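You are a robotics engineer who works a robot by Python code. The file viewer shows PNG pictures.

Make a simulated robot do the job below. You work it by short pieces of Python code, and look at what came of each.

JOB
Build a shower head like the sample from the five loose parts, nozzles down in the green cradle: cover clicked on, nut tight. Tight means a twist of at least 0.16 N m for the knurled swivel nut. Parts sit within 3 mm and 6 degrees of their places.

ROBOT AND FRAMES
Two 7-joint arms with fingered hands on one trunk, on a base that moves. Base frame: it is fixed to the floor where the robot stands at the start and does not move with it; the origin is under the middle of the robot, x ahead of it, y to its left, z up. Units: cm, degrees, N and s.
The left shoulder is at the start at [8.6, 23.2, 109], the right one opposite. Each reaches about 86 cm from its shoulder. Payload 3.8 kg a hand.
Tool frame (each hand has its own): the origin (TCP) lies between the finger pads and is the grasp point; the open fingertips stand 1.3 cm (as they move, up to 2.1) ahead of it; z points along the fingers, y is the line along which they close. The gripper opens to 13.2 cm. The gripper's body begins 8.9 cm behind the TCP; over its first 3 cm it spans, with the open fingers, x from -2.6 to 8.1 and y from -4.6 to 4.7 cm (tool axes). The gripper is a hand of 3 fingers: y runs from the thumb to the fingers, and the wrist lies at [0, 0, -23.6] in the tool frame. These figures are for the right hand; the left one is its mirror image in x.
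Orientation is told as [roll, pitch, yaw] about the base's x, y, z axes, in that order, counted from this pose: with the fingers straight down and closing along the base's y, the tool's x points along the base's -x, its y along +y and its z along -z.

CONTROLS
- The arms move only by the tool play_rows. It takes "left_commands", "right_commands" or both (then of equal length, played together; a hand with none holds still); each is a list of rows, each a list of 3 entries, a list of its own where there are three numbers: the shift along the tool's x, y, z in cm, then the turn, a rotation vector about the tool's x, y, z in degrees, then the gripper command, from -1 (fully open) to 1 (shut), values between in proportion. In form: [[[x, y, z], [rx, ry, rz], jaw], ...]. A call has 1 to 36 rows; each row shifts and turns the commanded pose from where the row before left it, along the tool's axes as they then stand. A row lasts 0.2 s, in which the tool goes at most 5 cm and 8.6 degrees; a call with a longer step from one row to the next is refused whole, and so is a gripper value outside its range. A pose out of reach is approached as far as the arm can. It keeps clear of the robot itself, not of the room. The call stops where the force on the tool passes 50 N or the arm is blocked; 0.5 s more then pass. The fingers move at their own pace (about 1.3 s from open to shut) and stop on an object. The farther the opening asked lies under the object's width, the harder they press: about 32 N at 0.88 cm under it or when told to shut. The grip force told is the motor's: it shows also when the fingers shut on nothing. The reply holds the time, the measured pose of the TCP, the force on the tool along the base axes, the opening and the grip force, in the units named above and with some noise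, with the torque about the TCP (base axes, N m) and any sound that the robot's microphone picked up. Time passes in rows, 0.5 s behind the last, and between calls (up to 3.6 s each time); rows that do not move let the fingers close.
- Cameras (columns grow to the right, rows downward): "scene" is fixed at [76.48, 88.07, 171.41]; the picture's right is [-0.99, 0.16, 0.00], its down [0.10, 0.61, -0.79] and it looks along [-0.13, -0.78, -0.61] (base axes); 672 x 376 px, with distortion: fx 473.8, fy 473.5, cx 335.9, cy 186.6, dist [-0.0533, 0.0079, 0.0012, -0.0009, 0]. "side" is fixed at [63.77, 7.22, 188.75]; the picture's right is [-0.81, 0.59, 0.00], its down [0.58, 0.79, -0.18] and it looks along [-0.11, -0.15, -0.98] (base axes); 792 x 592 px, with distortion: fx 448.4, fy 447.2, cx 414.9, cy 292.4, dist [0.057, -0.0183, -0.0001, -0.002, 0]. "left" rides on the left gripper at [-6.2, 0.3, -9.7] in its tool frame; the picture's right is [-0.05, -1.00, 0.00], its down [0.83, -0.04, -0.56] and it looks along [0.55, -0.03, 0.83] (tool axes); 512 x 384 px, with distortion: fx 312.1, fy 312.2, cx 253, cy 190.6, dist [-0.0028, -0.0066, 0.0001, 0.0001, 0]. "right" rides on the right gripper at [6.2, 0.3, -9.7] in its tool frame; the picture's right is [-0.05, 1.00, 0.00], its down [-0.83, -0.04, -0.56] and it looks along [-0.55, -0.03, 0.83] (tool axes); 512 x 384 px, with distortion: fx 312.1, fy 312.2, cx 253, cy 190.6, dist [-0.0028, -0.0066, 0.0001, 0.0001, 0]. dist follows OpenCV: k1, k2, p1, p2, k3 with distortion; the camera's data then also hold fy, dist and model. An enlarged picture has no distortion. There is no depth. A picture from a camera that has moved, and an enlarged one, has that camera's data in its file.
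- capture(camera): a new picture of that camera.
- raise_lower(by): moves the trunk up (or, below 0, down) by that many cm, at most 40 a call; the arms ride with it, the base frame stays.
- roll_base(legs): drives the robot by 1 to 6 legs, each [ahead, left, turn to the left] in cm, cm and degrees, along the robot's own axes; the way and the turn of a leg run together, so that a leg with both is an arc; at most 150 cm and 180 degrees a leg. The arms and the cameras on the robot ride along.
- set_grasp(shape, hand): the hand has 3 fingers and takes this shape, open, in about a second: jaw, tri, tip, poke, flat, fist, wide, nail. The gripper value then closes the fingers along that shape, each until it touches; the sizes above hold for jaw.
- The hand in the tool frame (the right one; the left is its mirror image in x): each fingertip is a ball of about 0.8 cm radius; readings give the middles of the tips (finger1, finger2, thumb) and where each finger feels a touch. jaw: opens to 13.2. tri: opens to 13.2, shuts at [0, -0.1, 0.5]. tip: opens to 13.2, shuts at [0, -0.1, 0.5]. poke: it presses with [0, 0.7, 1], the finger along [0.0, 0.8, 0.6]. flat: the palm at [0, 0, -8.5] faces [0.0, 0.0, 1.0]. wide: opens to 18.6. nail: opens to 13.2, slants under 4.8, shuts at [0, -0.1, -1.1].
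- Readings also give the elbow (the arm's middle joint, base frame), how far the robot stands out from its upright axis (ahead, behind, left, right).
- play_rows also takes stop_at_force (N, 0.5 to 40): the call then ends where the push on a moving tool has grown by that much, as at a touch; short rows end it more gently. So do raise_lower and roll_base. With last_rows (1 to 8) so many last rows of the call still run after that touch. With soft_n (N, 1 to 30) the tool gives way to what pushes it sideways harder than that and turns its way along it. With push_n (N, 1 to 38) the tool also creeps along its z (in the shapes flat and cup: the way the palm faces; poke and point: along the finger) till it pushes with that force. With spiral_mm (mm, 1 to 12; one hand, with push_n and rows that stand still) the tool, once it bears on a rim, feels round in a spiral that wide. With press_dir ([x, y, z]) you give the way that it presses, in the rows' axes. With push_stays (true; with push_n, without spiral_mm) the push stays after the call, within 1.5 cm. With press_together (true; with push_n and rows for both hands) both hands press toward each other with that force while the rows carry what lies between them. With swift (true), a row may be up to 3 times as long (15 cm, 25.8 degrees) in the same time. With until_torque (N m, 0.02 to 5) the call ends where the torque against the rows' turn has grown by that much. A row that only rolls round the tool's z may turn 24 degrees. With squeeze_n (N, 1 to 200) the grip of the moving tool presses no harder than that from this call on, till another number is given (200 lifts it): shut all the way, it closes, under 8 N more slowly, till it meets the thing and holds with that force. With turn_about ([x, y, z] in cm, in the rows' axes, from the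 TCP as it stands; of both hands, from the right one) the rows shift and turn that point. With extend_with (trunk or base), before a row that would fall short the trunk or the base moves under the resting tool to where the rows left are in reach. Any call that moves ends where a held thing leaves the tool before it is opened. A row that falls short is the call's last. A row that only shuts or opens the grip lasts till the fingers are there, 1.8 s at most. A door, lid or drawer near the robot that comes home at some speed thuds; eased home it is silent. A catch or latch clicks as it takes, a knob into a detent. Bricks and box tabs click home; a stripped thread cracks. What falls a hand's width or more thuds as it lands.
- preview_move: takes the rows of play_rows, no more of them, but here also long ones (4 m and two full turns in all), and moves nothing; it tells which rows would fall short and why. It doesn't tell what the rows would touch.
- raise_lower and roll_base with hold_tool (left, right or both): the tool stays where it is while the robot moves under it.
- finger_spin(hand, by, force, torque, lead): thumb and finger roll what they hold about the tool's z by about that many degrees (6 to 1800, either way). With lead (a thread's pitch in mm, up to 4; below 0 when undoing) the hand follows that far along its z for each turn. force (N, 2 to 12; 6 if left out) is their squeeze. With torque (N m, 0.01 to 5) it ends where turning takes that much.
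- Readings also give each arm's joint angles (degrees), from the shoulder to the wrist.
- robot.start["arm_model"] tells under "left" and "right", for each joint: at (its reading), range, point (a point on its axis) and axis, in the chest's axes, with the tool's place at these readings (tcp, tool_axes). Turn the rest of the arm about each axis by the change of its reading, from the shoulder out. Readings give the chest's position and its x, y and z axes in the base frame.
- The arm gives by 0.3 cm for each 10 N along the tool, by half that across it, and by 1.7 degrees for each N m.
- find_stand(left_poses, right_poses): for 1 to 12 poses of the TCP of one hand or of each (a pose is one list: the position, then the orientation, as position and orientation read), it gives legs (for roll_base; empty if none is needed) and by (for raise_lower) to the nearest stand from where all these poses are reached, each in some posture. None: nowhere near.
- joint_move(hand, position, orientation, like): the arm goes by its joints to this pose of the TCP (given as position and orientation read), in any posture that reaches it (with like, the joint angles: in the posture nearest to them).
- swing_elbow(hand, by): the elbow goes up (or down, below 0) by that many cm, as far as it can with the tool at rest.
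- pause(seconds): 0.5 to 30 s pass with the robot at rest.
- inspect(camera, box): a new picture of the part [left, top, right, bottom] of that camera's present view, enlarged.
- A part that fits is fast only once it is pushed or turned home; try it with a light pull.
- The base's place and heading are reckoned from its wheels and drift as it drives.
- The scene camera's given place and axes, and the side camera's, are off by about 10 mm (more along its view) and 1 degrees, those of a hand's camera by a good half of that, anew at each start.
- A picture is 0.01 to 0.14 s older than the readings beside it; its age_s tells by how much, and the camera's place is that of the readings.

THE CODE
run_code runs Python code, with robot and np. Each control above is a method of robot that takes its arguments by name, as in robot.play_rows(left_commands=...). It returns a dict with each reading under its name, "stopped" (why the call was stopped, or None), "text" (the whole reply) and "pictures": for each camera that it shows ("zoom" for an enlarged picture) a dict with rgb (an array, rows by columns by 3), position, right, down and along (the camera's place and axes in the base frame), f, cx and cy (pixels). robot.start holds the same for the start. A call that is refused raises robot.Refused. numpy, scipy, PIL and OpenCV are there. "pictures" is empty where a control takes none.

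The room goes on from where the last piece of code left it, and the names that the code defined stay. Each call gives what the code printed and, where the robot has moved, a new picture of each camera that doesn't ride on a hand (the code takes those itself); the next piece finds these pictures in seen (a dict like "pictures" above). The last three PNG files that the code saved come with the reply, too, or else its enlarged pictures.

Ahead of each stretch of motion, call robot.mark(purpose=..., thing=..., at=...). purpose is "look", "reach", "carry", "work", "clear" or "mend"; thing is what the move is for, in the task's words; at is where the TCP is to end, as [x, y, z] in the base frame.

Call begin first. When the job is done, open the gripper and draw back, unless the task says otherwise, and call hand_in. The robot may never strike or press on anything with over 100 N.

Request:
begin()

```text
The code runs in /workdir/runs/start0.
time: 0.0
left_position: [36.68, 6.14, 115.49]
left_orientation: [-0.1, 0.0, 0.1]
left_wrist_force: [0.4, -0.1, -0.2]
left_torque: [-0.01, -0.01, 0.0]
left_finger_gap: 13.19
left_gripper_force: 0.1
left_shape: jaw
left_fingertips: [[-1.19, 7.38, 0.49], [1.17, 7.36, 0.5], [0.05, -7.51, 0.36]]
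left_joint angles: [139.8, 52.4, -54.8, 99.7, -54.4, 115.2, 2.2]
left_elbow: [35.17, 32.55, 125.09]
right_position: [37.78, -22.46, 102.6]
right_orientation: [0.0, 0.1, 0.0]
right_wrist_force: [0.1, 0.3, 0.1]
right_torque: [-0.02, 0.0, 0.0]
right_finger_gap: 13.18
right_gripper_force: 0.0
right_shape: jaw
right_fingertips: [[1.21, 7.38, 0.54], [-1.22, 7.43, 0.5], [0.04, -7.49, 0.3]]
right_joint angles: [109.8, 82.7, -45.2, 124.4, -62.4, 108.4, 164.6]
right_elbow: [27.73, -48.58, 115.72]
trunk travel left (down, up): [-37.5, 10.7]
robot x, y, heading: [-0.14, -0.15, 0.2]
stands out: [45.4, 28.0, 39.5, 55.4]
chest position: [4.12, -0.03, 107.45]
chest axes: [[0.8929, 0.0, -0.4503], [0.0, 1.0, 0.0], [0.4503, 0.0, 0.8929]]
at 0 s; pictures: scene, side
```

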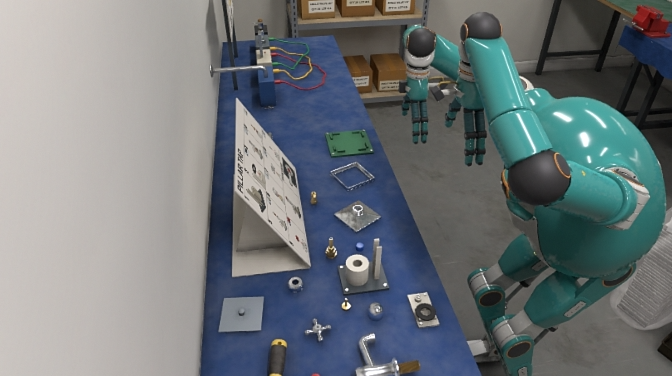

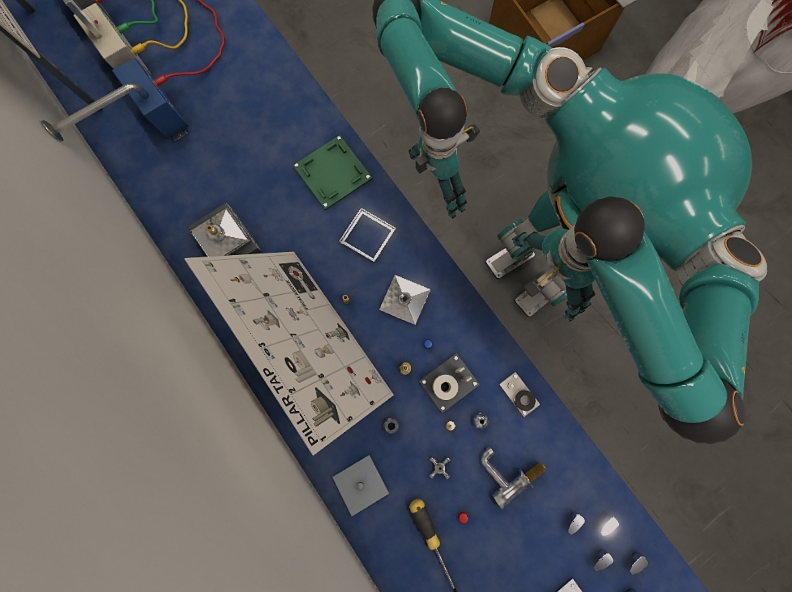

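```python
from PIL import Image
import cv2, json
print(robot.start.keys())
print(robot.start['arm_model'])
def save(p,name):
    Image.fromarray(np.asarray(p['rgb']).astype(np.uint8)).save(name)
r=robot.inspect(camera='side',box=[270,120,450,260]); z1=r['pictures']['zoom']; save(z1,'a.png'); print(r['text'])
r=robot.inspect(camera='side',box=[170,180,290,280]); z2=r['pictures']['zoom']; save(z2,'b.png')
r=robot.inspect(camera='side',box=[320,260,480,400]); z3=r['pictures']['zoom']; save(z3,'c.png')
print({k:(v if k!='rgb' else v.shape) for k,v in z1.items()})
```

```text
dict_keys(['stopped', 'text', 'time', 'left_position', 'left_orientation', 'left_wrist_force', 'left_torque', 'left_finger_gap', 'left_gripper_force', 'left_shape', 'left_fingertips', 'left_joint angles', 'left_elbow', 'right_position', 'right_orientation', 'right_wrist_force', 'right_torque', 'right_finger_gap', 'right_gripper_force', 'right_shape', 'right_fingertips', 'right_joint angles', 'right_elbow', 'trunk travel left (down, up)', 'robot x, y, heading', 'stands out', 'chest position', 'chest axes', 'pictures', 'arm_model'])
{'left': {'at': [139.76, 52.4, -54.83, 99.71, -54.43, 115.16, 2.21], 'range': [[-66.0, 170.0], [-23.0, 147.0], [-147.0, 147.0], [2.0, 144.0], [-164.0, 164.0], [-115.0, 115.0], [-172.0, 172.0]], 'point': [[2.0, 17.39, 0.0], [3.32, 23.23, 3.44], [8.42, 26.77, 10.85], [19.93, 32.52, 29.62], [19.29, 24.55, 35.59], [14.79, 6.26, 42.99], [17.26, 6.25, 38.07]], 'axis': [[0.0, -0.9553, -0.2955], [-0.7634, -0.1909, 0.6171], [-0.5278, -0.3666, -0.7662], [0.8386, -0.3685, -0.4013], [0.2223, 0.9039, -0.3655], [0.8924, -0.0376, 0.4498], [-0.45, 0.0014, 0.893]], 'slides': [False, False, False, False, False, False, False], 'tcp': [25.42, 6.23, 21.88], 'tool_axes': [[-0.893, -0.001, -0.45], [-0.0002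, 1.0, -0.0017], [0.45, -0.0014, -0.893]]}, 'right': {'at': [109.84, 82.7, -45.15, 124.39, -62.36, 108.39, 164.61], 'range': [[-66.0, 170.0], [-23.0, 147.0], [-147.0, 147.0], [2.0, 144.0], [-164.0, 164.0], [-115.0, 115.0], [-172.0, 172.0]], 'point': [[2.0, -17.39, 0.0], [3.92, -23.48, 2.61], [7.69, -31.49, 6.51], [17.58, -48.57, 17.85], [19.94, -40.98, 23.87], [21.62, -22.47, 31.89], [24.1, -22.47, 26.97]], 'axis': [[0.0, -0.9553, 0.2955], [0.3393, -0.278, -0.8987], [0.39, -0.8278, 0.4033], [-0.8442, -0.1466, 0.5155], [0.0831, 0.9144, 0.3961], [-0.8607, 0.2662, -0.4339], [0.4503, 0.0008, -0.8929]], 'slides': [False, False, False, False, False, False, False], 'tcp': [32.26, -22.45, 10.78], 'tool_axes': [[-0.8929, 0.0008, -0.4503], [0.0003, 1.0, 0.001], [0.4503, 0.0008, -0.8929]]}}
4.22 times; it has an f, cx and cy of its own
{'position': array([ 63.77,   7.22, 188.75]), 'right': array([-0.8069,  0.5906,  0.    ]), 'down': array([ 0.5808,  0.7935, -0.1817]), 'along': array([-0.1073, -0.1466, -0.9834]), 'f': 1892.3, 'cx': 625.1, 'cy': 723.5, 'age_s': 0.059, 'rgb': (588, 792, 3)}
at 0 s; pictures: a.png, b.png, c.png
```

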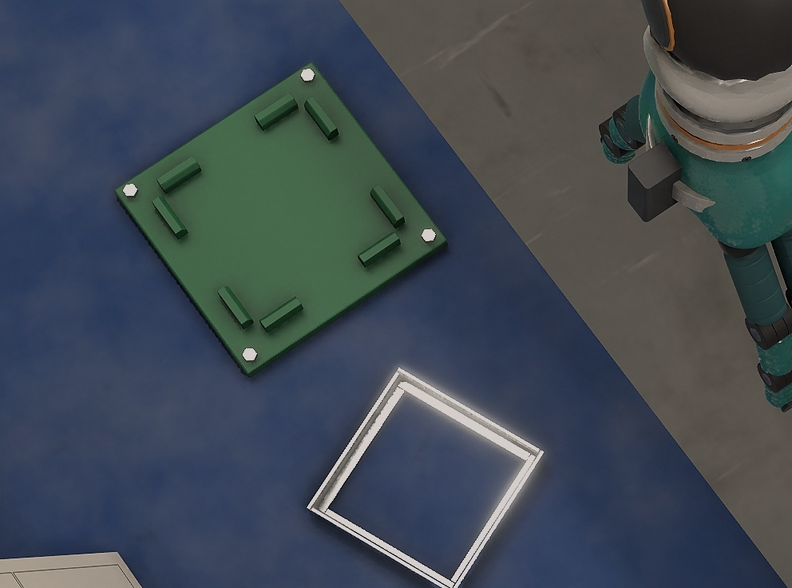

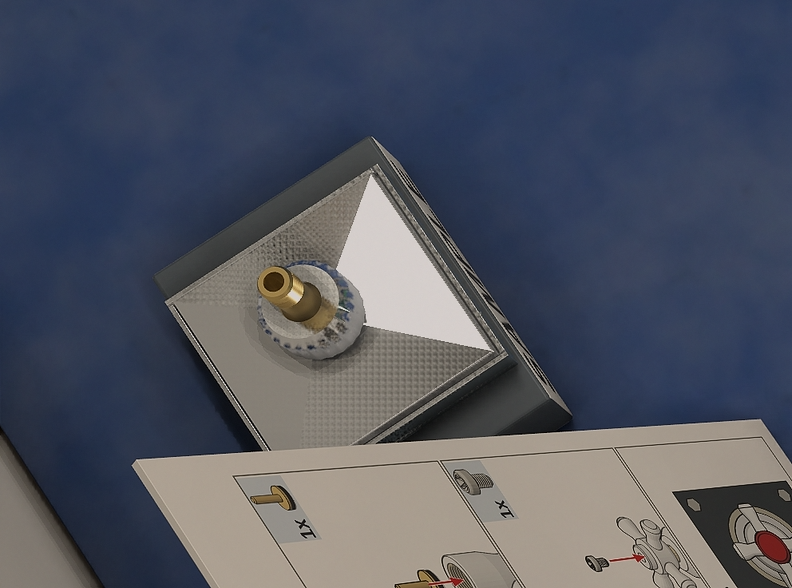

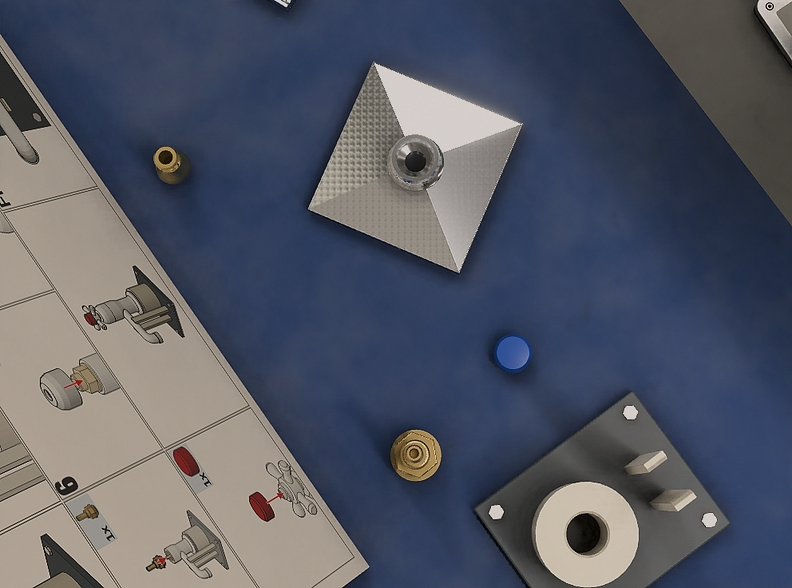

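```python
r=robot.inspect(camera='side',box=[320,400,480,530]); z4=r['pictures']['zoom']; save(z4,'a.png')
r=robot.inspect(camera='scene',box=[205,255,365,355]); z5=r['pictures']['zoom']; save(z5,'b.png')
r=robot.inspect(camera='scene',box=[280,120,420,250]); z6=r['pictures']['zoom']; save(z6,'c.png')
```

```text
at 0 s; pictures: a.png, b.png, c.png
```

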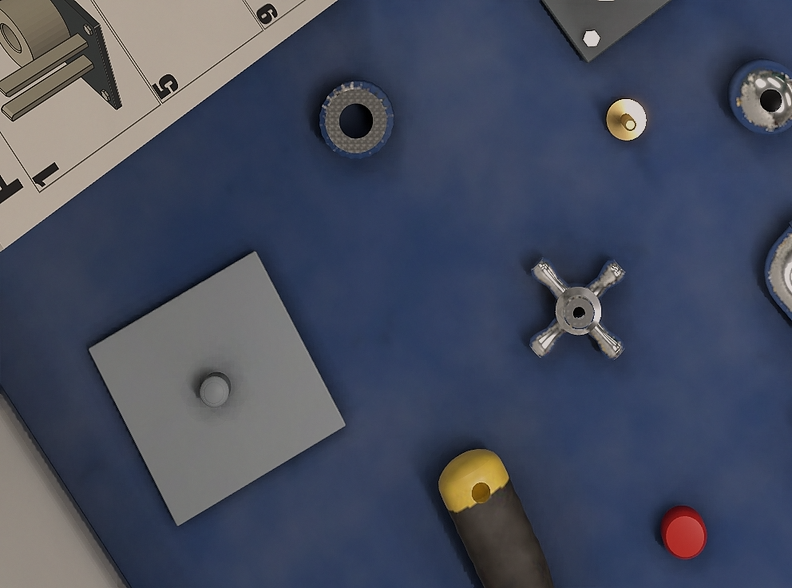

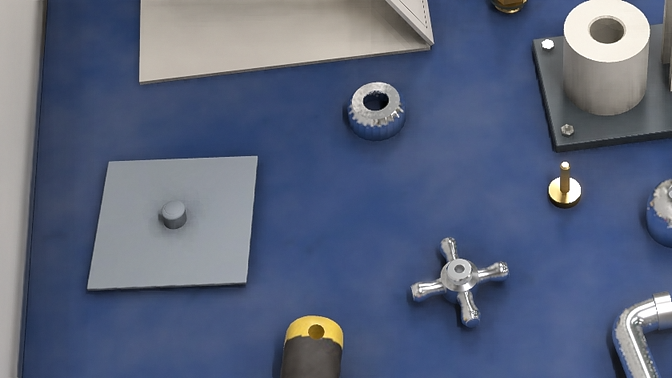

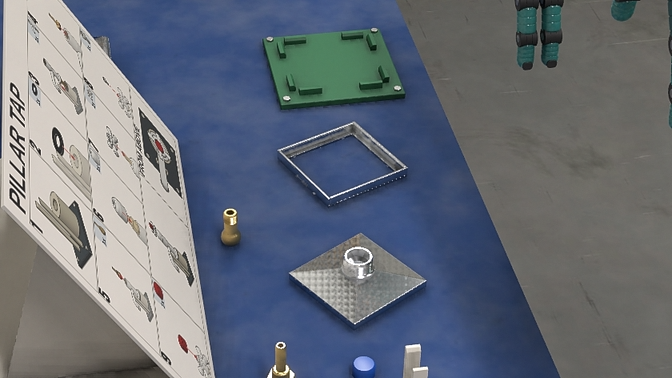

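```python
def zoom(cam,c,w,name=None):
    if cam=='side': h=w*592/792
    elif cam=='scene': h=w*376/672
    else: h=w*0.75
    r=robot.inspect(camera=cam,box=[int(round(c[0]-w/2)),int(round(c[1]-h/2)),int(round(c[0]+w/2)),int(round(c[1]+h/2))])
    z=r['pictures']['zoom']
    if name: save(z,name)
    return z
Z={}
Z['sc_frame']=zoom('scene',(352,175),70,'a.png')
Z['sc_cradle']=zoom('scene',(349,143),70,'b.png')
Z['sc_cover']=zoom('scene',(340,208),100,'c.png')
for k in Z: print(k,Z[k]['f'],Z[k]['cx'],Z[k]['cy'],Z[k]['rgb'].shape)
```

```text
sc_frame 4461.4 184.0 298.2 (378, 672, 3)
sc_cradle 4452.1 212.5 599.2 (378, 672, 3)
sc_cover 3179.8 308.2 44.9 (378, 672, 3)
at 0 s; pictures: a.png, b.png, c.png
```

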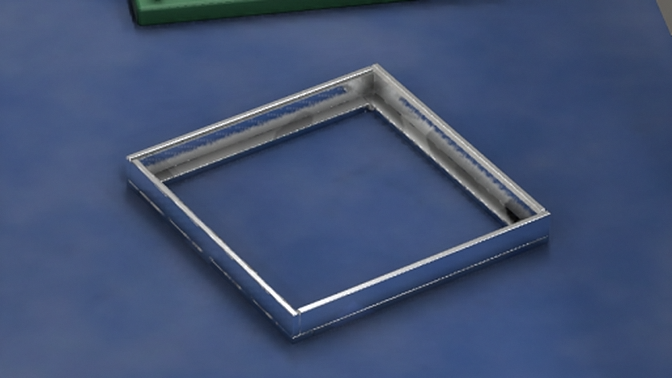

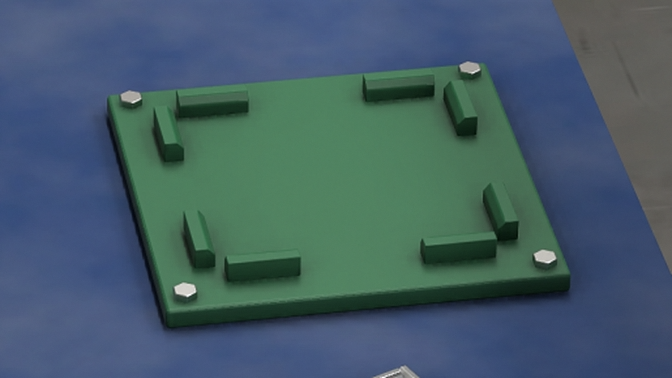

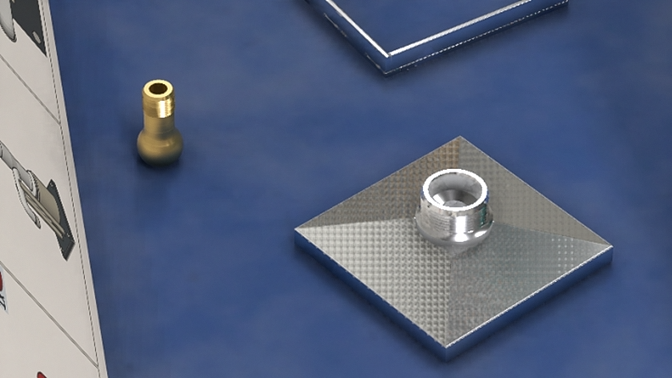

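```python
Z['si_frame']=zoom('side',(367,235),90,'a.png')
Z['si_cradle']=zoom('side',(333,172),110,'b.png')
Z['si_cover']=zoom('side',(386,299),110,'c.png')
for k in Z: print(k,Z[k]['f'],Z[k]['cx'],Z[k]['cy'],Z[k]['rgb'].shape)
```

```text
sc_frame 4461.4 184.0 298.2 (378, 672, 3)
sc_cradle 4452.1 212.5 599.2 (378, 672, 3)
sc_cover 3179.8 308.2 44.9 (378, 672, 3)
si_frame 3874.5 808.0 789.9 (588, 792, 3)
si_cradle 3226.8 979.8 1156.0 (588, 792, 3)
si_cover 3204.6 601.6 246.4 (588, 792, 3)
at 0 s; pictures: a.png, b.png, c.png
```

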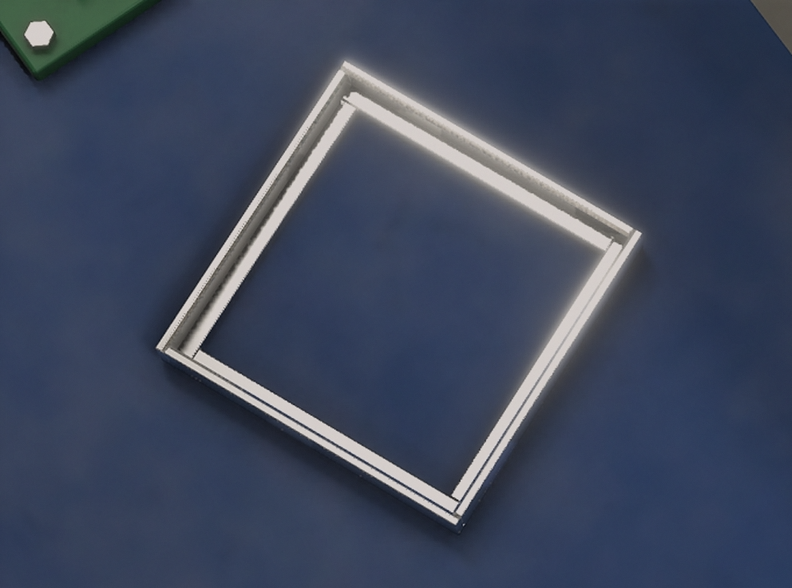

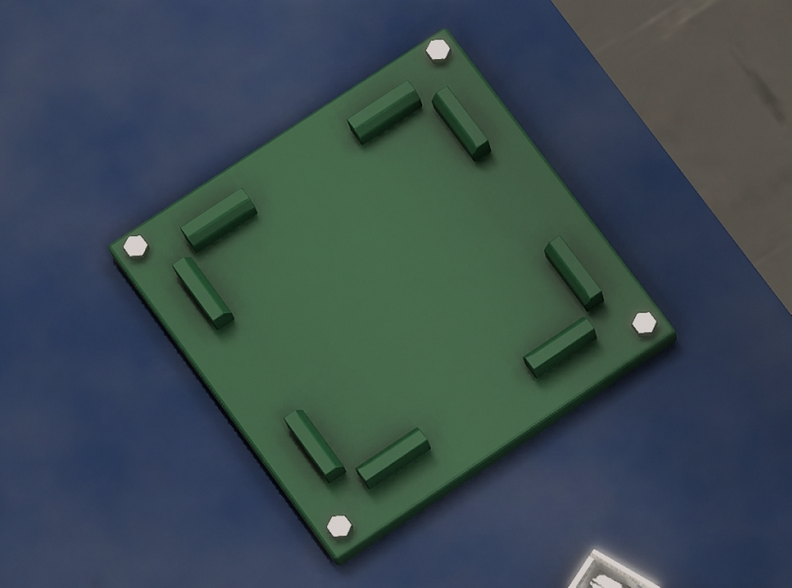

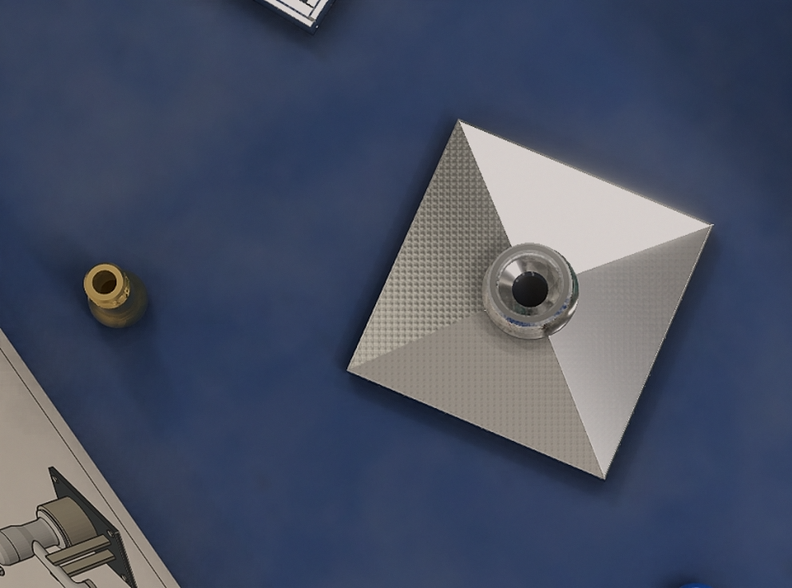

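```python
Z['si_nut']=zoom('side',(378,455),130,'a.png')
Z['sc_nut']=zoom('scene',(268,302),110,'b.png')
Z['si_sample']=zoom('side',(222,232),80,'c.png')
for k in Z: print(k,Z[k]['f'],Z[k]['cx'],Z[k]['cy'],Z[k]['rgb'].shape)
```

```text
sc_frame 4461.4 184.0 298.2 (378, 672, 3)
sc_cradle 4452.1 212.5 599.2 (378, 672, 3)
sc_cover 3179.8 308.2 44.9 (378, 672, 3)
si_frame 3874.5 808.0 789.9 (588, 792, 3)
si_cradle 3226.8 979.8 1156.0 (588, 792, 3)
si_cover 3204.6 601.6 246.4 (588, 792, 3)
si_nut 2725.5 618.0 -687.4 (588, 792, 3)
sc_nut 2842.2 745.7 -507.2 (378, 672, 3)
si_sample 4408.5 2265.6 882.1 (588, 792, 3)
at 0 s; pictures: a.png, b.png, c.png
```

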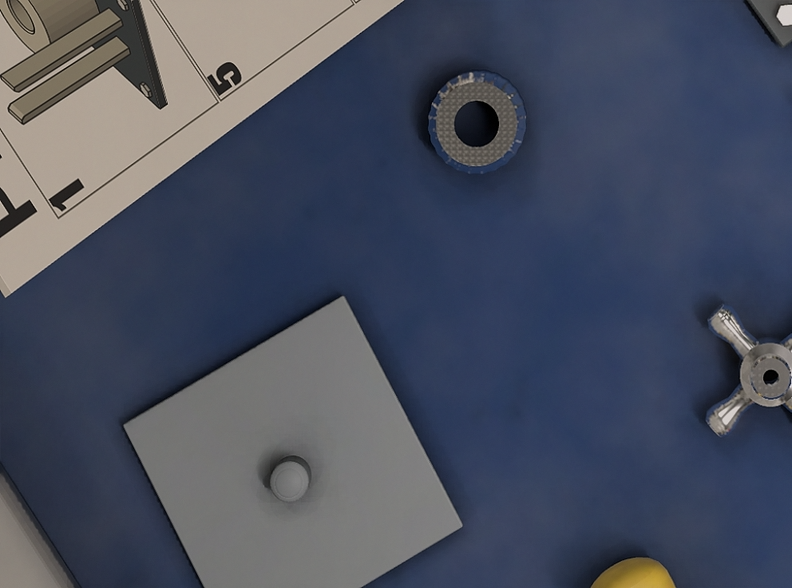

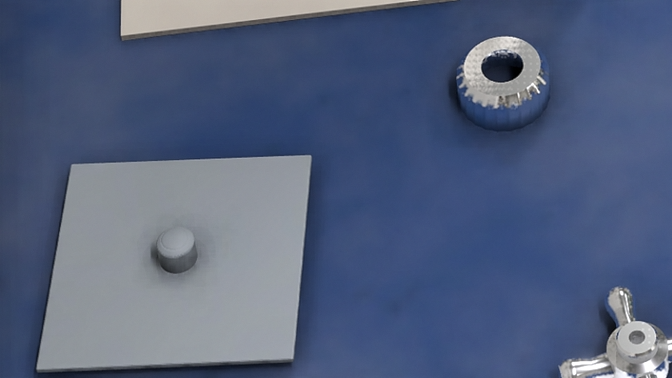

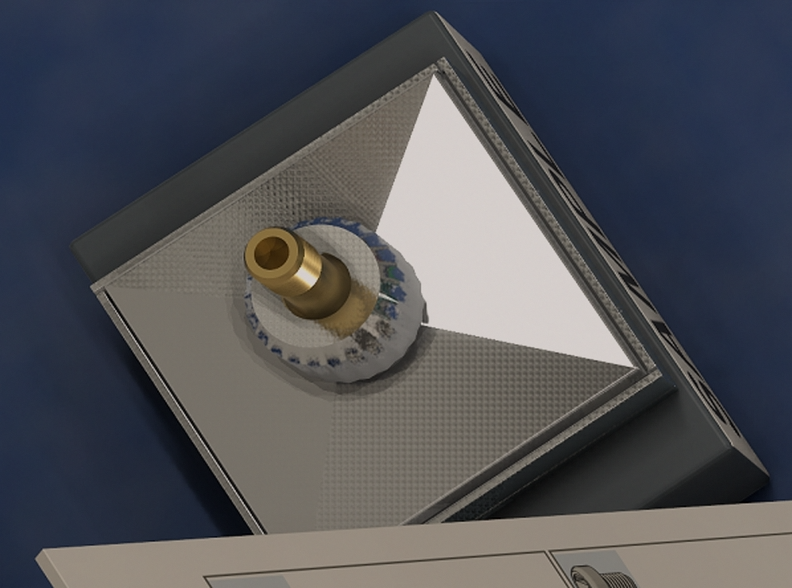

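```python
np.set_printoptions(precision=2,suppress=True,linewidth=160)
def ray(z,u,v):
    d=np.array(z['along'])+np.array(z['right'])*(u-z['cx'])/z['f']+np.array(z['down'])*(v-z['cy'])/z.get('fy',z['f'])
    return np.array(z['position'],float),d/np.linalg.norm(d)
def tri(*obs):
    A=np.zeros((3,3));b=np.zeros(3);rs=[]
    for z,u,v in obs:
        o,d=ray(z,u,v);M=np.eye(3)-np.outer(d,d);A+=M;b+=M@o;rs.append((o,d))
    p=np.linalg.solve(A,b)
    return p,np.array([np.linalg.norm(np.cross(p-o,d)) for o,d in rs])
def onz(z,u,v,h):
    o,d=ray(z,u,v);return o+d*(h-o[2])/d[2]
def proj(z,p):
    q=np.array(p)-np.array(z['position']);w=q@np.array(z['along'])
    return np.array([z['cx']+z['f']*(q@np.array(z['right']))/w,z['cy']+z.get('fy',z['f'])*(q@np.array(z['down']))/w])
pairs={
'bolt1':('cradle',(438,49),(469,68)),
'bolt2':('cradle',(644,322),(545,257)),
'bolt3':('cradle',(339,525),(185,290)),
'bolt4':('cradle',(135,245),(131,97)),
'fr1':('frame',(345,62),(377,65)),
'fr2':('frame',(641,233),(550,213)),
'fr3':('frame',(459,527),(297,314)),
'fr4':('frame',(156,348),(127,158)),
'cv1':('cover',(459,120),(461,136)),
'cv2':('cover',(712,225),(613,246)),
'cv3':('cover',(605,479),(446,347)),
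'cv4':('cover',(347,370),(295,230)),
'cvtop':('cover',(528,285),(455,188)),
'stemtop':('cover',(105,283),(158,89)),
'nuttop':('nut',(476,123),(502,65)),
'knob':('nut',(289,482),(176,241)),
'mat1':('nut',(344,296),(311,155)),
'mat2':('nut',(462,525),(294,359)),
'mat4':('nut',(123,426),(71,164)),
}
P={}
for k,(n,a,b) in pairs.items():
    p,e=tri((Z['si_'+n],*a),(Z['sc_'+n],*b));P[k]=p;print(k,p,e)
for a,b in [('bolt1','bolt2'),('bolt2','bolt3'),('bolt3','bolt4'),('bolt4','bolt1'),('fr1','fr2'),('fr2','fr3'),('fr3','fr4'),('fr4','fr1'),('cv1','cv2'),('cv2','cv3'),('cv3','cv4'),('cv4','cv1'),('mat1','mat2'),('mat4','mat1')]:
    d=P[b]-P[a];print(a,b,np.linalg.norm(d).round(2),np.degrees(np.arctan2(d[1],d[0])).round(1))
```

```text
bolt1 [ 44.12 -50.83  85.41] [0.46 0.46]
bolt2 [ 44.09 -38.43  85.13] [0.49 0.49]
bolt3 [ 56.74 -38.53  85.12] [0.41 0.41]
bolt4 [ 56.72 -50.95  85.4 ] [0.4 0.4]
fr1 [ 50.21 -32.68  85.15] [0.47 0.47]
fr2 [ 46.37 -23.69  85.07] [0.5 0.5]
fr3 [ 55.4  -19.76  85.17] [0.48 0.48]
fr4 [ 59.28 -28.95  85.08] [0.43 0.43]
cv1 [ 53.23 -14.48  84.62] [0.49 0.49]
cv2 [48.5  -6.66 84.46] [0.52 0.52]
cv3 [56.4  -1.95 84.42] [0.47 0.47]
cv4 [61.14 -9.87 84.43] [0.44 0.44]
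cvtop [54.86 -8.21 87.2 ] [0.49 0.49]
stemtop [ 65.89 -16.25  87.51] [0.39 0.39]
nuttop [74.11 13.13 85.  ] [0.41 0.41]
knob [86.84 19.27 84.68] [0.39 0.39]
mat1 [81.75 15.31 83.74] [0.38 0.38]
mat2 [82.84 24.33 83.54] [0.43 0.43]
mat4 [90.86 14.23 83.76] [0.35 0.35]
bolt1 bolt2 12.41 90.2
bolt2 bolt3 12.65 -0.5
bolt3 bolt4 12.43 -90.1
bolt4 bolt1 12.6 179.5
fr1 fr2 9.78 113.1
fr2 fr3 9.84 23.6
fr3 fr4 9.98 -67.1
fr4 fr1 9.81 -157.6
cv1 cv2 9.14 121.2
cv2 cv3 9.19 30.8
cv3 cv4 9.23 -59.0
cv4 cv1 9.16 -149.8
mat1 mat2 9.09 83.1
mat4 mat1 9.17 173.3
at 0 s; pictures: none, as the robot has not moved
```

```python
r=robot.capture(camera='right'); R0=r['pictures']['right']; save(R0,'a.png'); print(r['text']); print({k:(v if k!='rgb' else v.shape) for k,v in R0.items()})
r=robot.capture(camera='left'); L0=r['pictures']['left']; save(L0,'b.png')
print(r.keys())
S0=robot.start['pictures']; print({k:(v if k!='rgb' else v.shape) for k,v in S0['side'].items()})
z=zoom('scene',(500,280),260,'c.png')
```

```text
taken
{'position': array([ 31.45, -22.08, 112.26]), 'right': array([ 0.05,  1.  , -0.  ]), 'down': array([ 0.83, -0.04,  0.55]), 'along': array([ 0.55, -0.03, -0.83]), 'f': 312.1, 'cx': 253.0, 'cy': 190.6, 'fy': 312.2, 'dist': array([-0.  , -0.01,  0.  ,  0.  ,  0.  ]), 'model': 'radial', 'age_s': 0.052, 'rgb': (384, 512, 3)}
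dict_keys(['stopped', 'text', 'taken', 'pictures'])
{'position': array([ 63.77,   7.22, 188.75]), 'right': array([-0.81,  0.59,  0.  ]), 'down': array([ 0.58,  0.79, -0.18]), 'along': array([-0.11, -0.15, -0.98]), 'f': 448.4, 'cx': 414.9, 'cy': 292.4, 'fy': 447.2, 'dist': array([ 0.06, -0.02, -0.  , -0.  ,  0.  ]), 'model': 'radial', 'age_s': 0.059, 'rgb': (592, 792, 3)}
at 0 s; pictures: a.png, b.png, c.png
```

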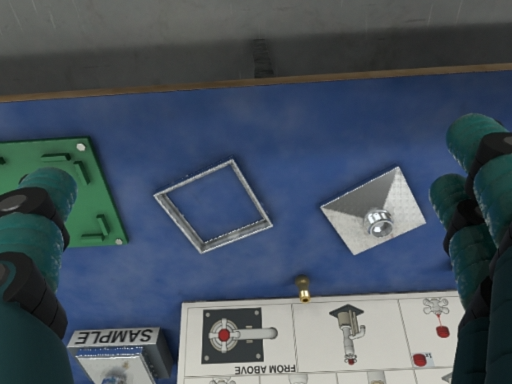

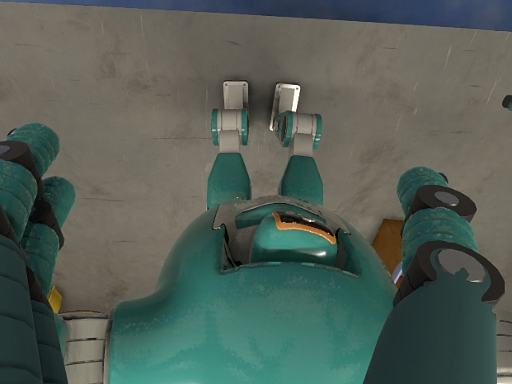

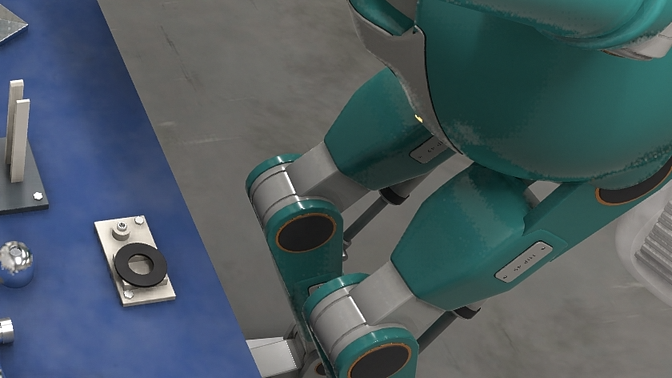

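```python
Z['r0_frame']=zoom('right',(213,206),150,'a.png')
Z['r0_cover']=zoom('right',(360,235),200,'b.png')
Z['r0_cradle']=zoom('right',(75,190),150,'c.png')
for k in Z: print(k,Z[k]['f'],Z[k]['cx'],Z[k]['cy'],Z[k]['rgb'].shape)
def fs(**k):
    try:
        r=robot.find_stand(**k); print(r['text'])
    except robot.Refused as e: print('ref',e)
fs(right_poses=[[52.8,-26.3,86.5,0,0,23],[50.4,-44.7,87.5,0,0,0]])
fs(left_poses=[[86.3,19.3,86,0,0,-7]])
fs(left_poses=[[86.3,19.3,86,0,0,-7],[50.4,-44.7,87.5,0,0,0]])
fs(left_poses=[[86.3,19.3,86,0,0,-7],[50.4,-44.7,87.5,0,0,-90]])
fs(left_poses=[[74.1,13.1,86,0,0,0],[50.4,-44.7,90.5,0,0,-90]])
```

```text
sc_frame 4461.4 184.0 298.2 (378, 672, 3)
sc_cradle 4452.1 212.5 599.2 (378, 672, 3)
sc_cover 3179.8 308.2 44.9 (378, 672, 3)
si_frame 3874.5 808.0 789.9 (588, 792, 3)
si_cradle 3226.8 979.8 1156.0 (588, 792, 3)
si_cover 3204.6 601.6 246.4 (588, 792, 3)
si_nut 2725.5 618.0 -687.4 (588, 792, 3)
sc_nut 2842.2 745.7 -507.2 (378, 672, 3)
si_sample 4408.5 2265.6 882.1 (588, 792, 3)
r0_frame 1064.7 392.5 139.3 (384, 512, 3)
r0_cover 795.9 -18.0 78.3 (384, 512, 3)
r0_cradle 1055.4 860.3 194.0 (384, 512, 3)
legs: []
by: 0.0
legs: [[22.5, 0.0, 0.0], [0.0, 0.0, -15.0]]
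by: 0.0
legs: [[15.0, 0.0, 0.0], [0.0, 0.0, -60.0]]
by: 0.0
legs: [[15.0, 0.0, 0.0], [0.0, 0.0, -60.0]]
by: 0.0
legs: [[15.0, -22.5, 0.0], [0.0, 0.0, -15.0]]
by: 0.0
at 0 s; pictures: scene, side, a.png, b.png, c.png
```

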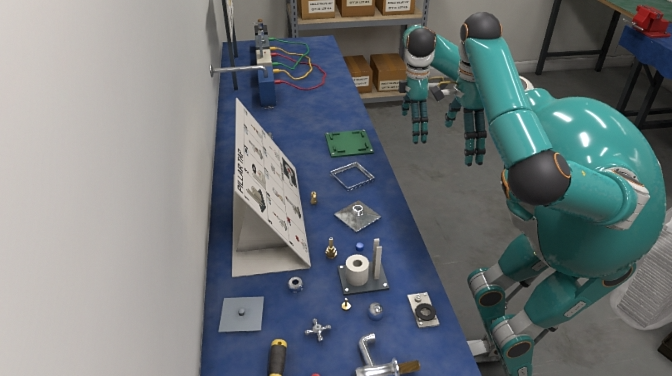

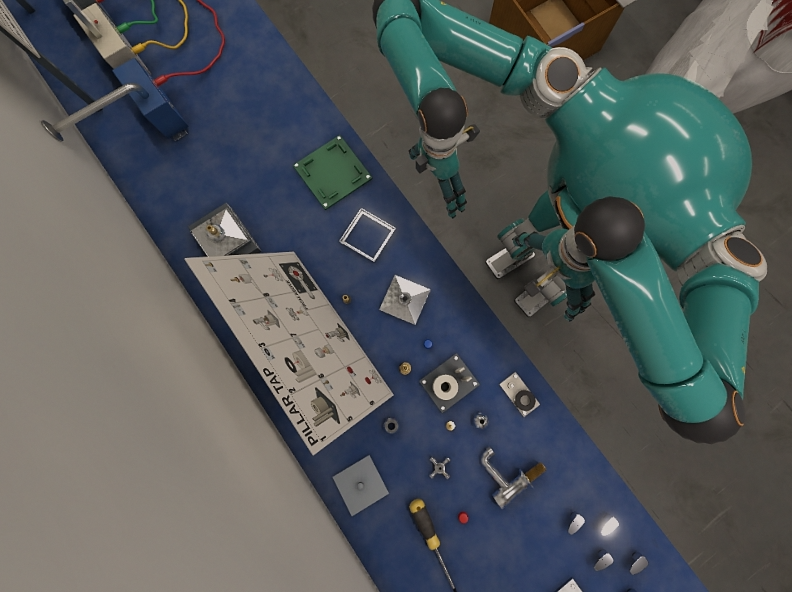

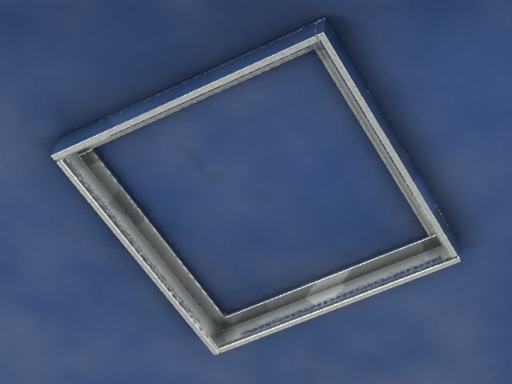

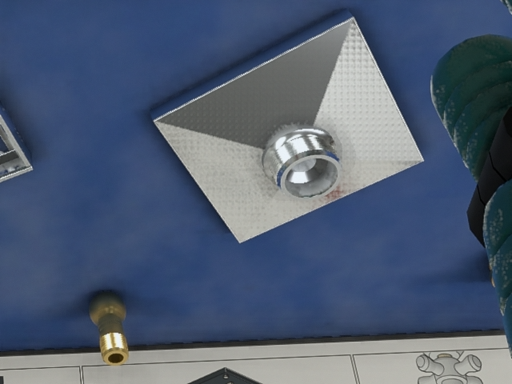

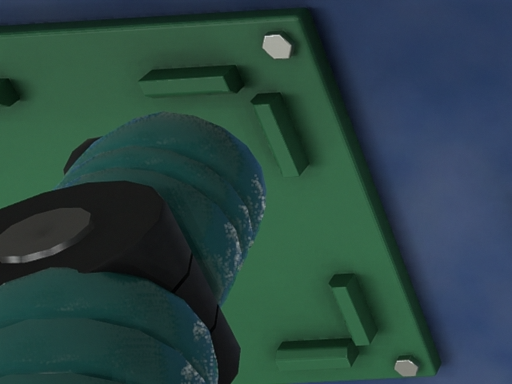

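```python
def und(p,u,v):
    K=np.array([[p['f'],0,p['cx']],[0,p.get('fy',p['f']),p['cy']],[0,0,1]])
    if 'dist' not in p: return u,v
    q=cv2.undistortPoints(np.array([[[u,v]]],float),K,np.array(p['dist'],float),P=K)[0,0]
    return q[0],q[1]
def T2(a,b):
    return tri((S0['side'],*und(S0['side'],*a)),(S0['scene'],*und(S0['scene'],*b)))
for n,a,b in [('poster front L',(393,397),(311,266)),('poster top L',(313,454),(233,239)),('poster top R',(185,258),(237,98)),('poster front R',(295,252),(295,168)),('post1',(471,379),(379,247)),('post2',(464,372),(376,239)),('jig cyl',(445,387),(357,262)),('valve',(405,368),(331,238)),('spout',(490,452),(372,337))]:
    print(n,*T2(a,b))
for uv in [(256,0),(500,320),(705,590)]: print('edge',onz(S0['side'],*und(S0['side'],*uv),83.7))
for uv in [(380,590),(100,160)]: print('wall',onz(S0['side'],*und(S0['side'],*uv),83.7))
pr={'fr1':('r0_frame',(51,156)),'fr2':('r0_frame',(323,31)),'fr3':('r0_frame',(460,261)),'fr4':('r0_frame',(216,354)),
'cv1':('r0_cover',(153,120)),'cv2':('r0_cover',(354,18)),'cv3':('r0_cover',(424,161)),'cv4':('r0_cover',(240,243)),'cvtop':('r0_cover',(310,176)),'stemtop':('r0_cover',(115,357)),'bolt2':('r0_cradle',(277,46)),'bolt3':('r0_cradle',(406,367))}
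for k,(n,uv) in pr.items():
    print(k,P[k],onz(Z[n],*uv,P[k][2]),tri((Z[n],*uv),(Z['si_'+pairs[k][0]],*pairs[k][1]),(Z['sc_'+pairs[k][0]],*pairs[k][2])))
```

```text
poster front L [70.    8.3  84.53] [0.62 0.62]
poster top L [87.69  7.73 96.18] [0.92 0.92]
poster top R [ 84.27 -33.59 110.22] [0.2 0.2]
poster front R [ 69.47 -33.03  84.82] [0.21 0.21]
post1 [54.65 14.69 94.86] [0.29 0.29]
post2 [54.96 12.7  95.5 ] [0.33 0.33]
jig cyl [59.49 13.2  89.23] [0.51 0.51]
valve [64.21  4.78 89.75] [0.4 0.4]
spout [59.64 30.53 84.35] [0.56 0.56]
edge [ 39.62 -96.34  83.7 ]
edge [40.06  8.73 83.7 ]
edge [40.87 77.53 83.7 ]
wall [95.42 38.3  83.7 ]
wall [ 94.87 -80.51  83.7 ]
fr1 [ 50.21 -32.68  85.15] [ 49.59 -33.61  85.15] (array([ 50.03, -33.44,  84.5 ]), array([0.42, 0.68, 0.47]))
fr2 [ 46.37 -23.69  85.07] [ 45.72 -24.83  85.07] (array([ 46.16, -24.49,  84.24]), array([0.42, 0.72, 0.55]))
fr3 [ 55.4  -19.76  85.17] [ 54.45 -21.04  85.17] (array([ 55.26, -20.58,  84.24]), array([0.42, 0.72, 0.56]))
fr4 [ 59.28 -28.95  85.08] [ 58.38 -29.75  85.08] (array([ 59.17, -29.65,  84.35]), array([0.31, 0.62, 0.44]))
cv1 [ 53.23 -14.48  84.62] [ 52.4  -15.77  84.62] (array([ 53.1 , -15.18,  83.73]), array([0.37, 0.67, 0.58]))
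cv2 [48.5  -6.66 84.46] [47.83 -8.06 84.46] (array([48.35, -7.25, 83.6 ]), array([0.34, 0.65, 0.64]))
cv3 [56.4  -1.95 84.42] [55.49 -3.34 84.42] (array([56.3 , -2.44, 83.59]), array([0.29, 0.6 , 0.57]))
cv4 [61.14 -9.87 84.43] [ 60.26 -10.99  84.43] (array([ 61.09, -10.39,  83.7 ]), array([0.28, 0.57, 0.52]))
cvtop [54.86 -8.21 87.2 ] [53.66 -9.7  87.2 ] (array([54.7 , -8.86, 86.22]), array([0.32, 0.69, 0.6 ]))
stemtop [ 65.89 -16.25  87.51] [ 64.58 -17.3   87.51] (array([ 65.84, -16.87,  86.69]), array([0.28, 0.58, 0.46]))
bolt2 [ 44.09 -38.43  85.13] [ 43.66 -39.24  85.13] (array([ 43.89, -39.06,  84.69]), array([0.41, 0.66, 0.46]))
bolt3 [ 56.74 -38.53  85.12] [ 55.94 -39.15  85.12] (array([ 56.59, -39.23,  84.48]), array([0.31, 0.6 , 0.39]))
at 0 s; pictures: none, as the robot has not moved
```

```python
from scipy.spatial.transform import Rotation as Rot
from scipy.optimize import least_squares
R_0=np.diag([-1.,1,-1])
def ori2R(o): return Rot.from_euler('xyz',o,degrees=True).as_matrix()@R_0
def R2ori(R): return Rot.from_matrix(R@R_0.T).as_euler('xyz',degrees=True)
AM=robot.start['arm_model']
def fk(hand,q,cp=None,ca=None):
    m=AM[hand]; cp=np.array(robot.start['chest position'] if cp is None else cp); ca=np.array(robot.start['chest axes'] if ca is None else ca).T
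    R=np.eye(3);t=np.zeros(3);pts=[]
    for i in range(7):
        p=np.array(m['point'][i]);a=np.array(m['axis'][i]);a=a/np.linalg.norm(a)
        pts.append(cp+ca@(R@p+t))
        Ri=Rot.from_rotvec(a*np.radians(q[i]-m['at'][i])).as_matrix()
        t=t+R@(p-Ri@p);R=R@Ri
    return cp+ca@(R@np.array(m['tcp'])+t),ca@R@np.array(m['tool_axes']).T,np.array(pts)
p,R,pts=fk('left',AM['left']['at']);print(p,R2ori(R));print(pts)
def tolocal(pose,st):
    x,y,h=st;c,s=np.cos(np.radians(h)),np.sin(np.radians(h))
    dx,dy=pose[0]-x,pose[1]-y
    return [c*dx+s*dy,-s*dx+c*dy,pose[2],pose[3],pose[4],(pose[5]-h+180)%360-180]
poses={'frame':[52.6,-27,85.5,0,0,23],'cradle':[50.2,-45.3,86.5,0,0,0],'cradle_hi':[50.2,-45.3,98,0,0,0],'mat':[86.3,19,85,0,0,83],'mat_hi':[86.3,19,95,0,0,83],'cover':[54.7,-8.9,86,0,0,31],'cover_hi':[54.7,-8.9,97,0,0,31],'stem':[65.8,-16.9,86,0,0,90],'nut':[74.1,12.8,85,0,0,90]}
for st in [(15,0,-60),(15,0,-45),(17,-3,-45),(15,-5,-45),(18,-8,-35),(20,-10,-30),(12,0,-50),(12,5,-60)]:
    out=[]
    for k,v in poses.items():
        r=robot.find_stand(left_poses=[tolocal(v,st)])
        ok=(r.get('legs')==[] and r.get('by')==0)
        out.append(k+(':ok' if ok else ':NO'))
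    print(st,out)
```

```text
[ 36.67   6.2  115.54] [-0.08  0.02  0.06]
[[  5.91  17.36 106.55]
 [  8.63  23.2  109.03]
 [ 16.52  26.74 113.35]
 [ 35.25  32.49 124.92]
 [ 37.37  24.52 130.54]
 [ 36.68   6.23 139.18]
 [ 36.67   6.22 133.67]]
(15, 0, -60) ['frame:ok', 'cradle:NO', 'cradle_hi:NO', 'mat:ok', 'mat_hi:ok', 'cover:NO', 'cover_hi:ok', 'stem:ok', 'nut:ok']
(15, 0, -45) ['frame:ok', 'cradle:NO', 'cradle_hi:NO', 'mat:ok', 'mat_hi:ok', 'cover:ok', 'cover_hi:ok', 'stem:ok', 'nut:ok']
(17, -3, -45) ['frame:ok', 'cradle:NO', 'cradle_hi:NO', 'mat:ok', 'mat_hi:ok', 'cover:ok', 'cover_hi:ok', 'stem:ok', 'nut:ok']
(15, -5, -45) ['frame:ok', 'cradle:NO', 'cradle_hi:NO', 'mat:NO', 'mat_hi:NO', 'cover:ok', 'cover_hi:ok', 'stem:ok', 'nut:ok']
(18, -8, -35) ['frame:ok', 'cradle:NO', 'cradle_hi:NO', 'mat:ok', 'mat_hi:ok', 'cover:ok', 'cover_hi:ok', 'stem:ok', 'nut:ok']
(20, -10, -30) ['frame:ok', 'cradle:NO', 'cradle_hi:NO', 'mat:ok', 'mat_hi:ok', 'cover:ok', 'cover_hi:ok', 'stem:ok', 'nut:ok']
(12, 0, -50) ['frame:ok', 'cradle:NO', 'cradle_hi:NO', 'mat:NO', 'mat_hi:NO', 'cover:ok', 'cover_hi:ok', 'stem:ok', 'nut:ok']
(12, 5, -60) ['frame:ok', 'cradle:NO', 'cradle_hi:NO', 'mat:NO', 'mat_hi:NO', 'cover:ok', 'cover_hi:ok', 'stem:ok', 'nut:ok']
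at 0 s; pictures: scene, side
```

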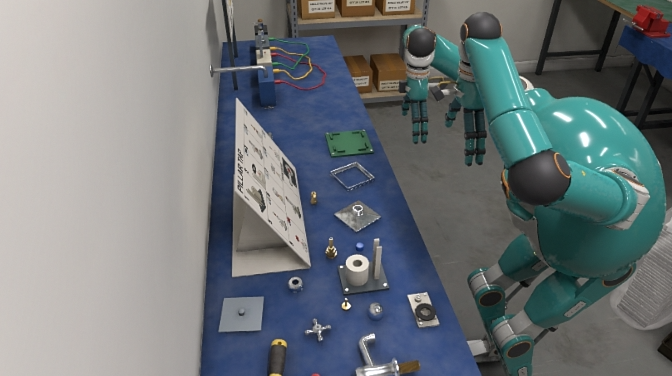

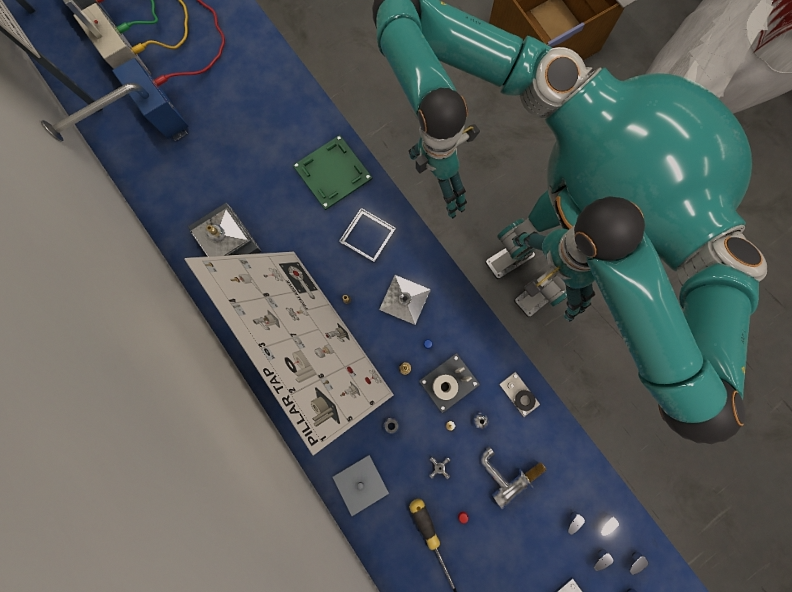

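```python
def ik(hand,pos,R,q0=None,cp=None,ca=None,w=0.002):
    m=AM[hand];rg=np.array(m['range']);q0=np.clip(np.array(m['at'] if q0 is None else q0,float),rg[:,0]+.1,rg[:,1]-.1)
    mid=rg.mean(1)
    def f(q):
        p,Rq,_=fk(hand,q,cp,ca)
        return np.r_[p-pos,20*Rot.from_matrix(Rq@R.T).as_rotvec(),w*(q-mid)]
    s=least_squares(f,q0,bounds=(rg[:,0],rg[:,1]))
    return s.x,np.linalg.norm(s.fun[:6]),fk(hand,s.x,cp,ca)[2]
for st in [(15,0,-60),(17,-3,-45),(20,-10,-30)]:
    print(st)
    for k,v in poses.items():
        l=tolocal(v,st);q,e,pts=ik('left',np.array(l[:3]),ori2R(l[3:]))
        print(' ',k,np.array(l),q.round(0),round(e,2),'elbow',pts[3], robot.find_stand(left_poses=[l])['text'].replace('\n',' '))
```

```text
(15, 0, -60)
  frame [42.18 19.06 85.5   0.    0.   83.  ] [ 89.  71. -53. 125. -90.  96.  67.] 0.0 elbow [ 31.27  46.71 105.75] legs: [] by: 0.0
  cradle [56.83  7.83 86.5   0.    0.   60.  ] [114.  47. -76.  83. -86.  89.  31.] 0.0 elbow [ 39.82  32.43 110.35] legs: [] by: -10.0
  cradle_hi [56.83  7.83 98.    0.    0.   60.  ] [124.  47. -73.  77. -79. 100.  29.] 0.0 elbow [ 39.2   31.36 116.13] legs: [[7.5, 0.0, 0.0]] by: 0.0
  mat [ 19.2   71.25  85.     0.     0.   143.  ] [ 26. 136. -79.  88.  -8.  47. -16.] 0.0 elbow [ 11.16  48.88 126.8 ] legs: [] by: 0.0
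  mat_hi [ 19.2   71.25  95.     0.     0.   143.  ] [ 35. 145. -81.  84. -14.  62. -12.] 0.0 elbow [  8.42  45.89 130.28] legs: [] by: 0.0
  cover [27.56 29.93 86.    0.    0.   91.  ] [-63. 108.  88. 144. -82.  76.  62.] 0.82 elbow [ 12.38  54.27 116.65] legs: [] by: 10.0
  cover_hi [27.56 29.93 97.    0.    0.   91.  ] [ 56. 147. -17. 144. -42.  64.  36.] 0.0 elbow [  3.62  44.2  131.49] legs: [] by: 0.0
  stem [ 40.04  35.54  86.     0.     0.   150.  ] [ 57. 100. -28. 124. -82.  86. 105.] 0.0 elbow [ 17.06  54.61 111.57] legs: [] by: 0.0
  nut [ 18.46  57.58  85.     0.     0.   150.  ] [ 67. 147. -90. 120. -57.  48.  37.] 0.97 elbow [ -0.35  47.24 127.52] legs: [] by: 0.0
(17, -3, -45)
  frame [42.14  8.2  85.5   0.    0.   68.  ] [104.  54. -66. 119. -89.  93.  65.] 0.0 elbow [ 37.83  37.75 107.34] legs: [] by: 0.0
  cradle [53.39 -6.43 86.5   0.    0.   45.  ] [124.  27. -85.  72. -79.  84.  26.] 0.0 elbow [ 40.76  20.56 112.72] legs: [[7.5, 0.0, 0.0]] by: 0.0
  cradle_hi [53.39 -6.43 98.    0.    0.   45.  ] [133.  28. -80.  66. -73.  95.  22.] 0.0 elbow [ 39.45  19.83 118.38] legs: [[7.5, 0.0, 0.0]] by: 0.0
  mat [ 33.45  64.56  85.     0.     0.   128.  ] [ 17. 133. -46.  89. -29.  51.   3.] 0.0 elbow [ 14.22  49.12 125.56] legs: [] by: 0.0
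  mat_hi [ 33.45  64.56  95.     0.     0.   128.  ] [ 28. 141. -50.  85. -28.  65.   1.] 0.0 elbow [ 11.82  46.71 129.04] legs: [] by: 0.0
  cover [30.83 22.49 86.    0.    0.   76.  ] [ 62.  66. -18. 144. -85. 115.  70.] 1.18 elbow [26.2  48.92 97.07] legs: [] by: 0.0
  cover_hi [30.83 22.49 97.    0.    0.   76.  ] [ 95.  86. -33. 142. -61. 103.  70.] 0.0 elbow [ 25.45  50.81 112.65] legs: [] by: 0.0
  stem [ 44.34  24.68  86.     0.     0.   135.  ] [ 84.  78. -48. 121. -89.  96. 107.] 0.0 elbow [ 28.01  49.55 106.5 ] legs: [] by: 0.0
  nut [ 29.2   51.55  85.     0.     0.   135.  ] [ 28. 147. -52. 122. -38.  36.  28.] 0.0 elbow [ 11.33  44.11 131.44] legs: [] by: 0.0
(20, -10, -30)
  frame [36.73  1.58 85.5   0.    0.   53.  ] [112.  44. -73. 122. -88.  90.  65.] 0.0 elbow [ 40.19  31.29 109.15] legs: [] by: 0.0
  cradle [ 43.8  -15.47  86.5    0.     0.    30.  ] [130.  16. -87.  77. -75.  80.  26.] 0.0 elbow [ 39.12  13.74 114.57] legs: [[0.0, -7.5, 0.0]] by: 0.0
  cradle_hi [ 43.8  -15.47  98.     0.     0.    30.  ] [139.  18. -81.  72. -68.  91.  23.] 0.0 elbow [ 37.51  13.73 120.16] legs: [[0.0, -7.5, 0.0]] by: 0.0
  mat [ 42.92  58.26  85.     0.     0.   113.  ] [ 33. 110. -22.  86. -70.  75.  21.] 0.0 elbow [ 13.99  54.49 115.27] legs: [] by: 0.0
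  mat_hi [ 42.92  58.26  95.     0.     0.   113.  ] [ 13. 135. -19.  80. -38.  70.   5.] 0.0 elbow [ 16.03  47.73 126.44] legs: [] by: 0.0
  cover [29.5 18.3 86.   0.   0.  61. ] [ 73.  60. -30. 144. -84. 115.  66.] 1.81 elbow [30.77 44.97 97.16] legs: [] by: 0.0
  cover_hi [29.5 18.3 97.   0.   0.  61. ] [104.  77. -40. 144. -61. 102.  67.] 0.0 elbow [ 30.18  47.23 113.03] legs: [] by: 0.0
  stem [ 43.11  16.92  86.     0.     0.   120.  ] [ 94.  67. -56. 122. -89.  96. 106.] 0.0 elbow [ 33.03  44.89 106.24] legs: [] by: 0.0
  nut [ 35.45  46.8   85.     0.     0.   120.  ] [ 15. 147. -31. 119. -37.  37.  24.] 0.0 elbow [ 15.86  43.09 130.93] legs: [] by: 0.0
at 0 s; pictures: scene, side
```

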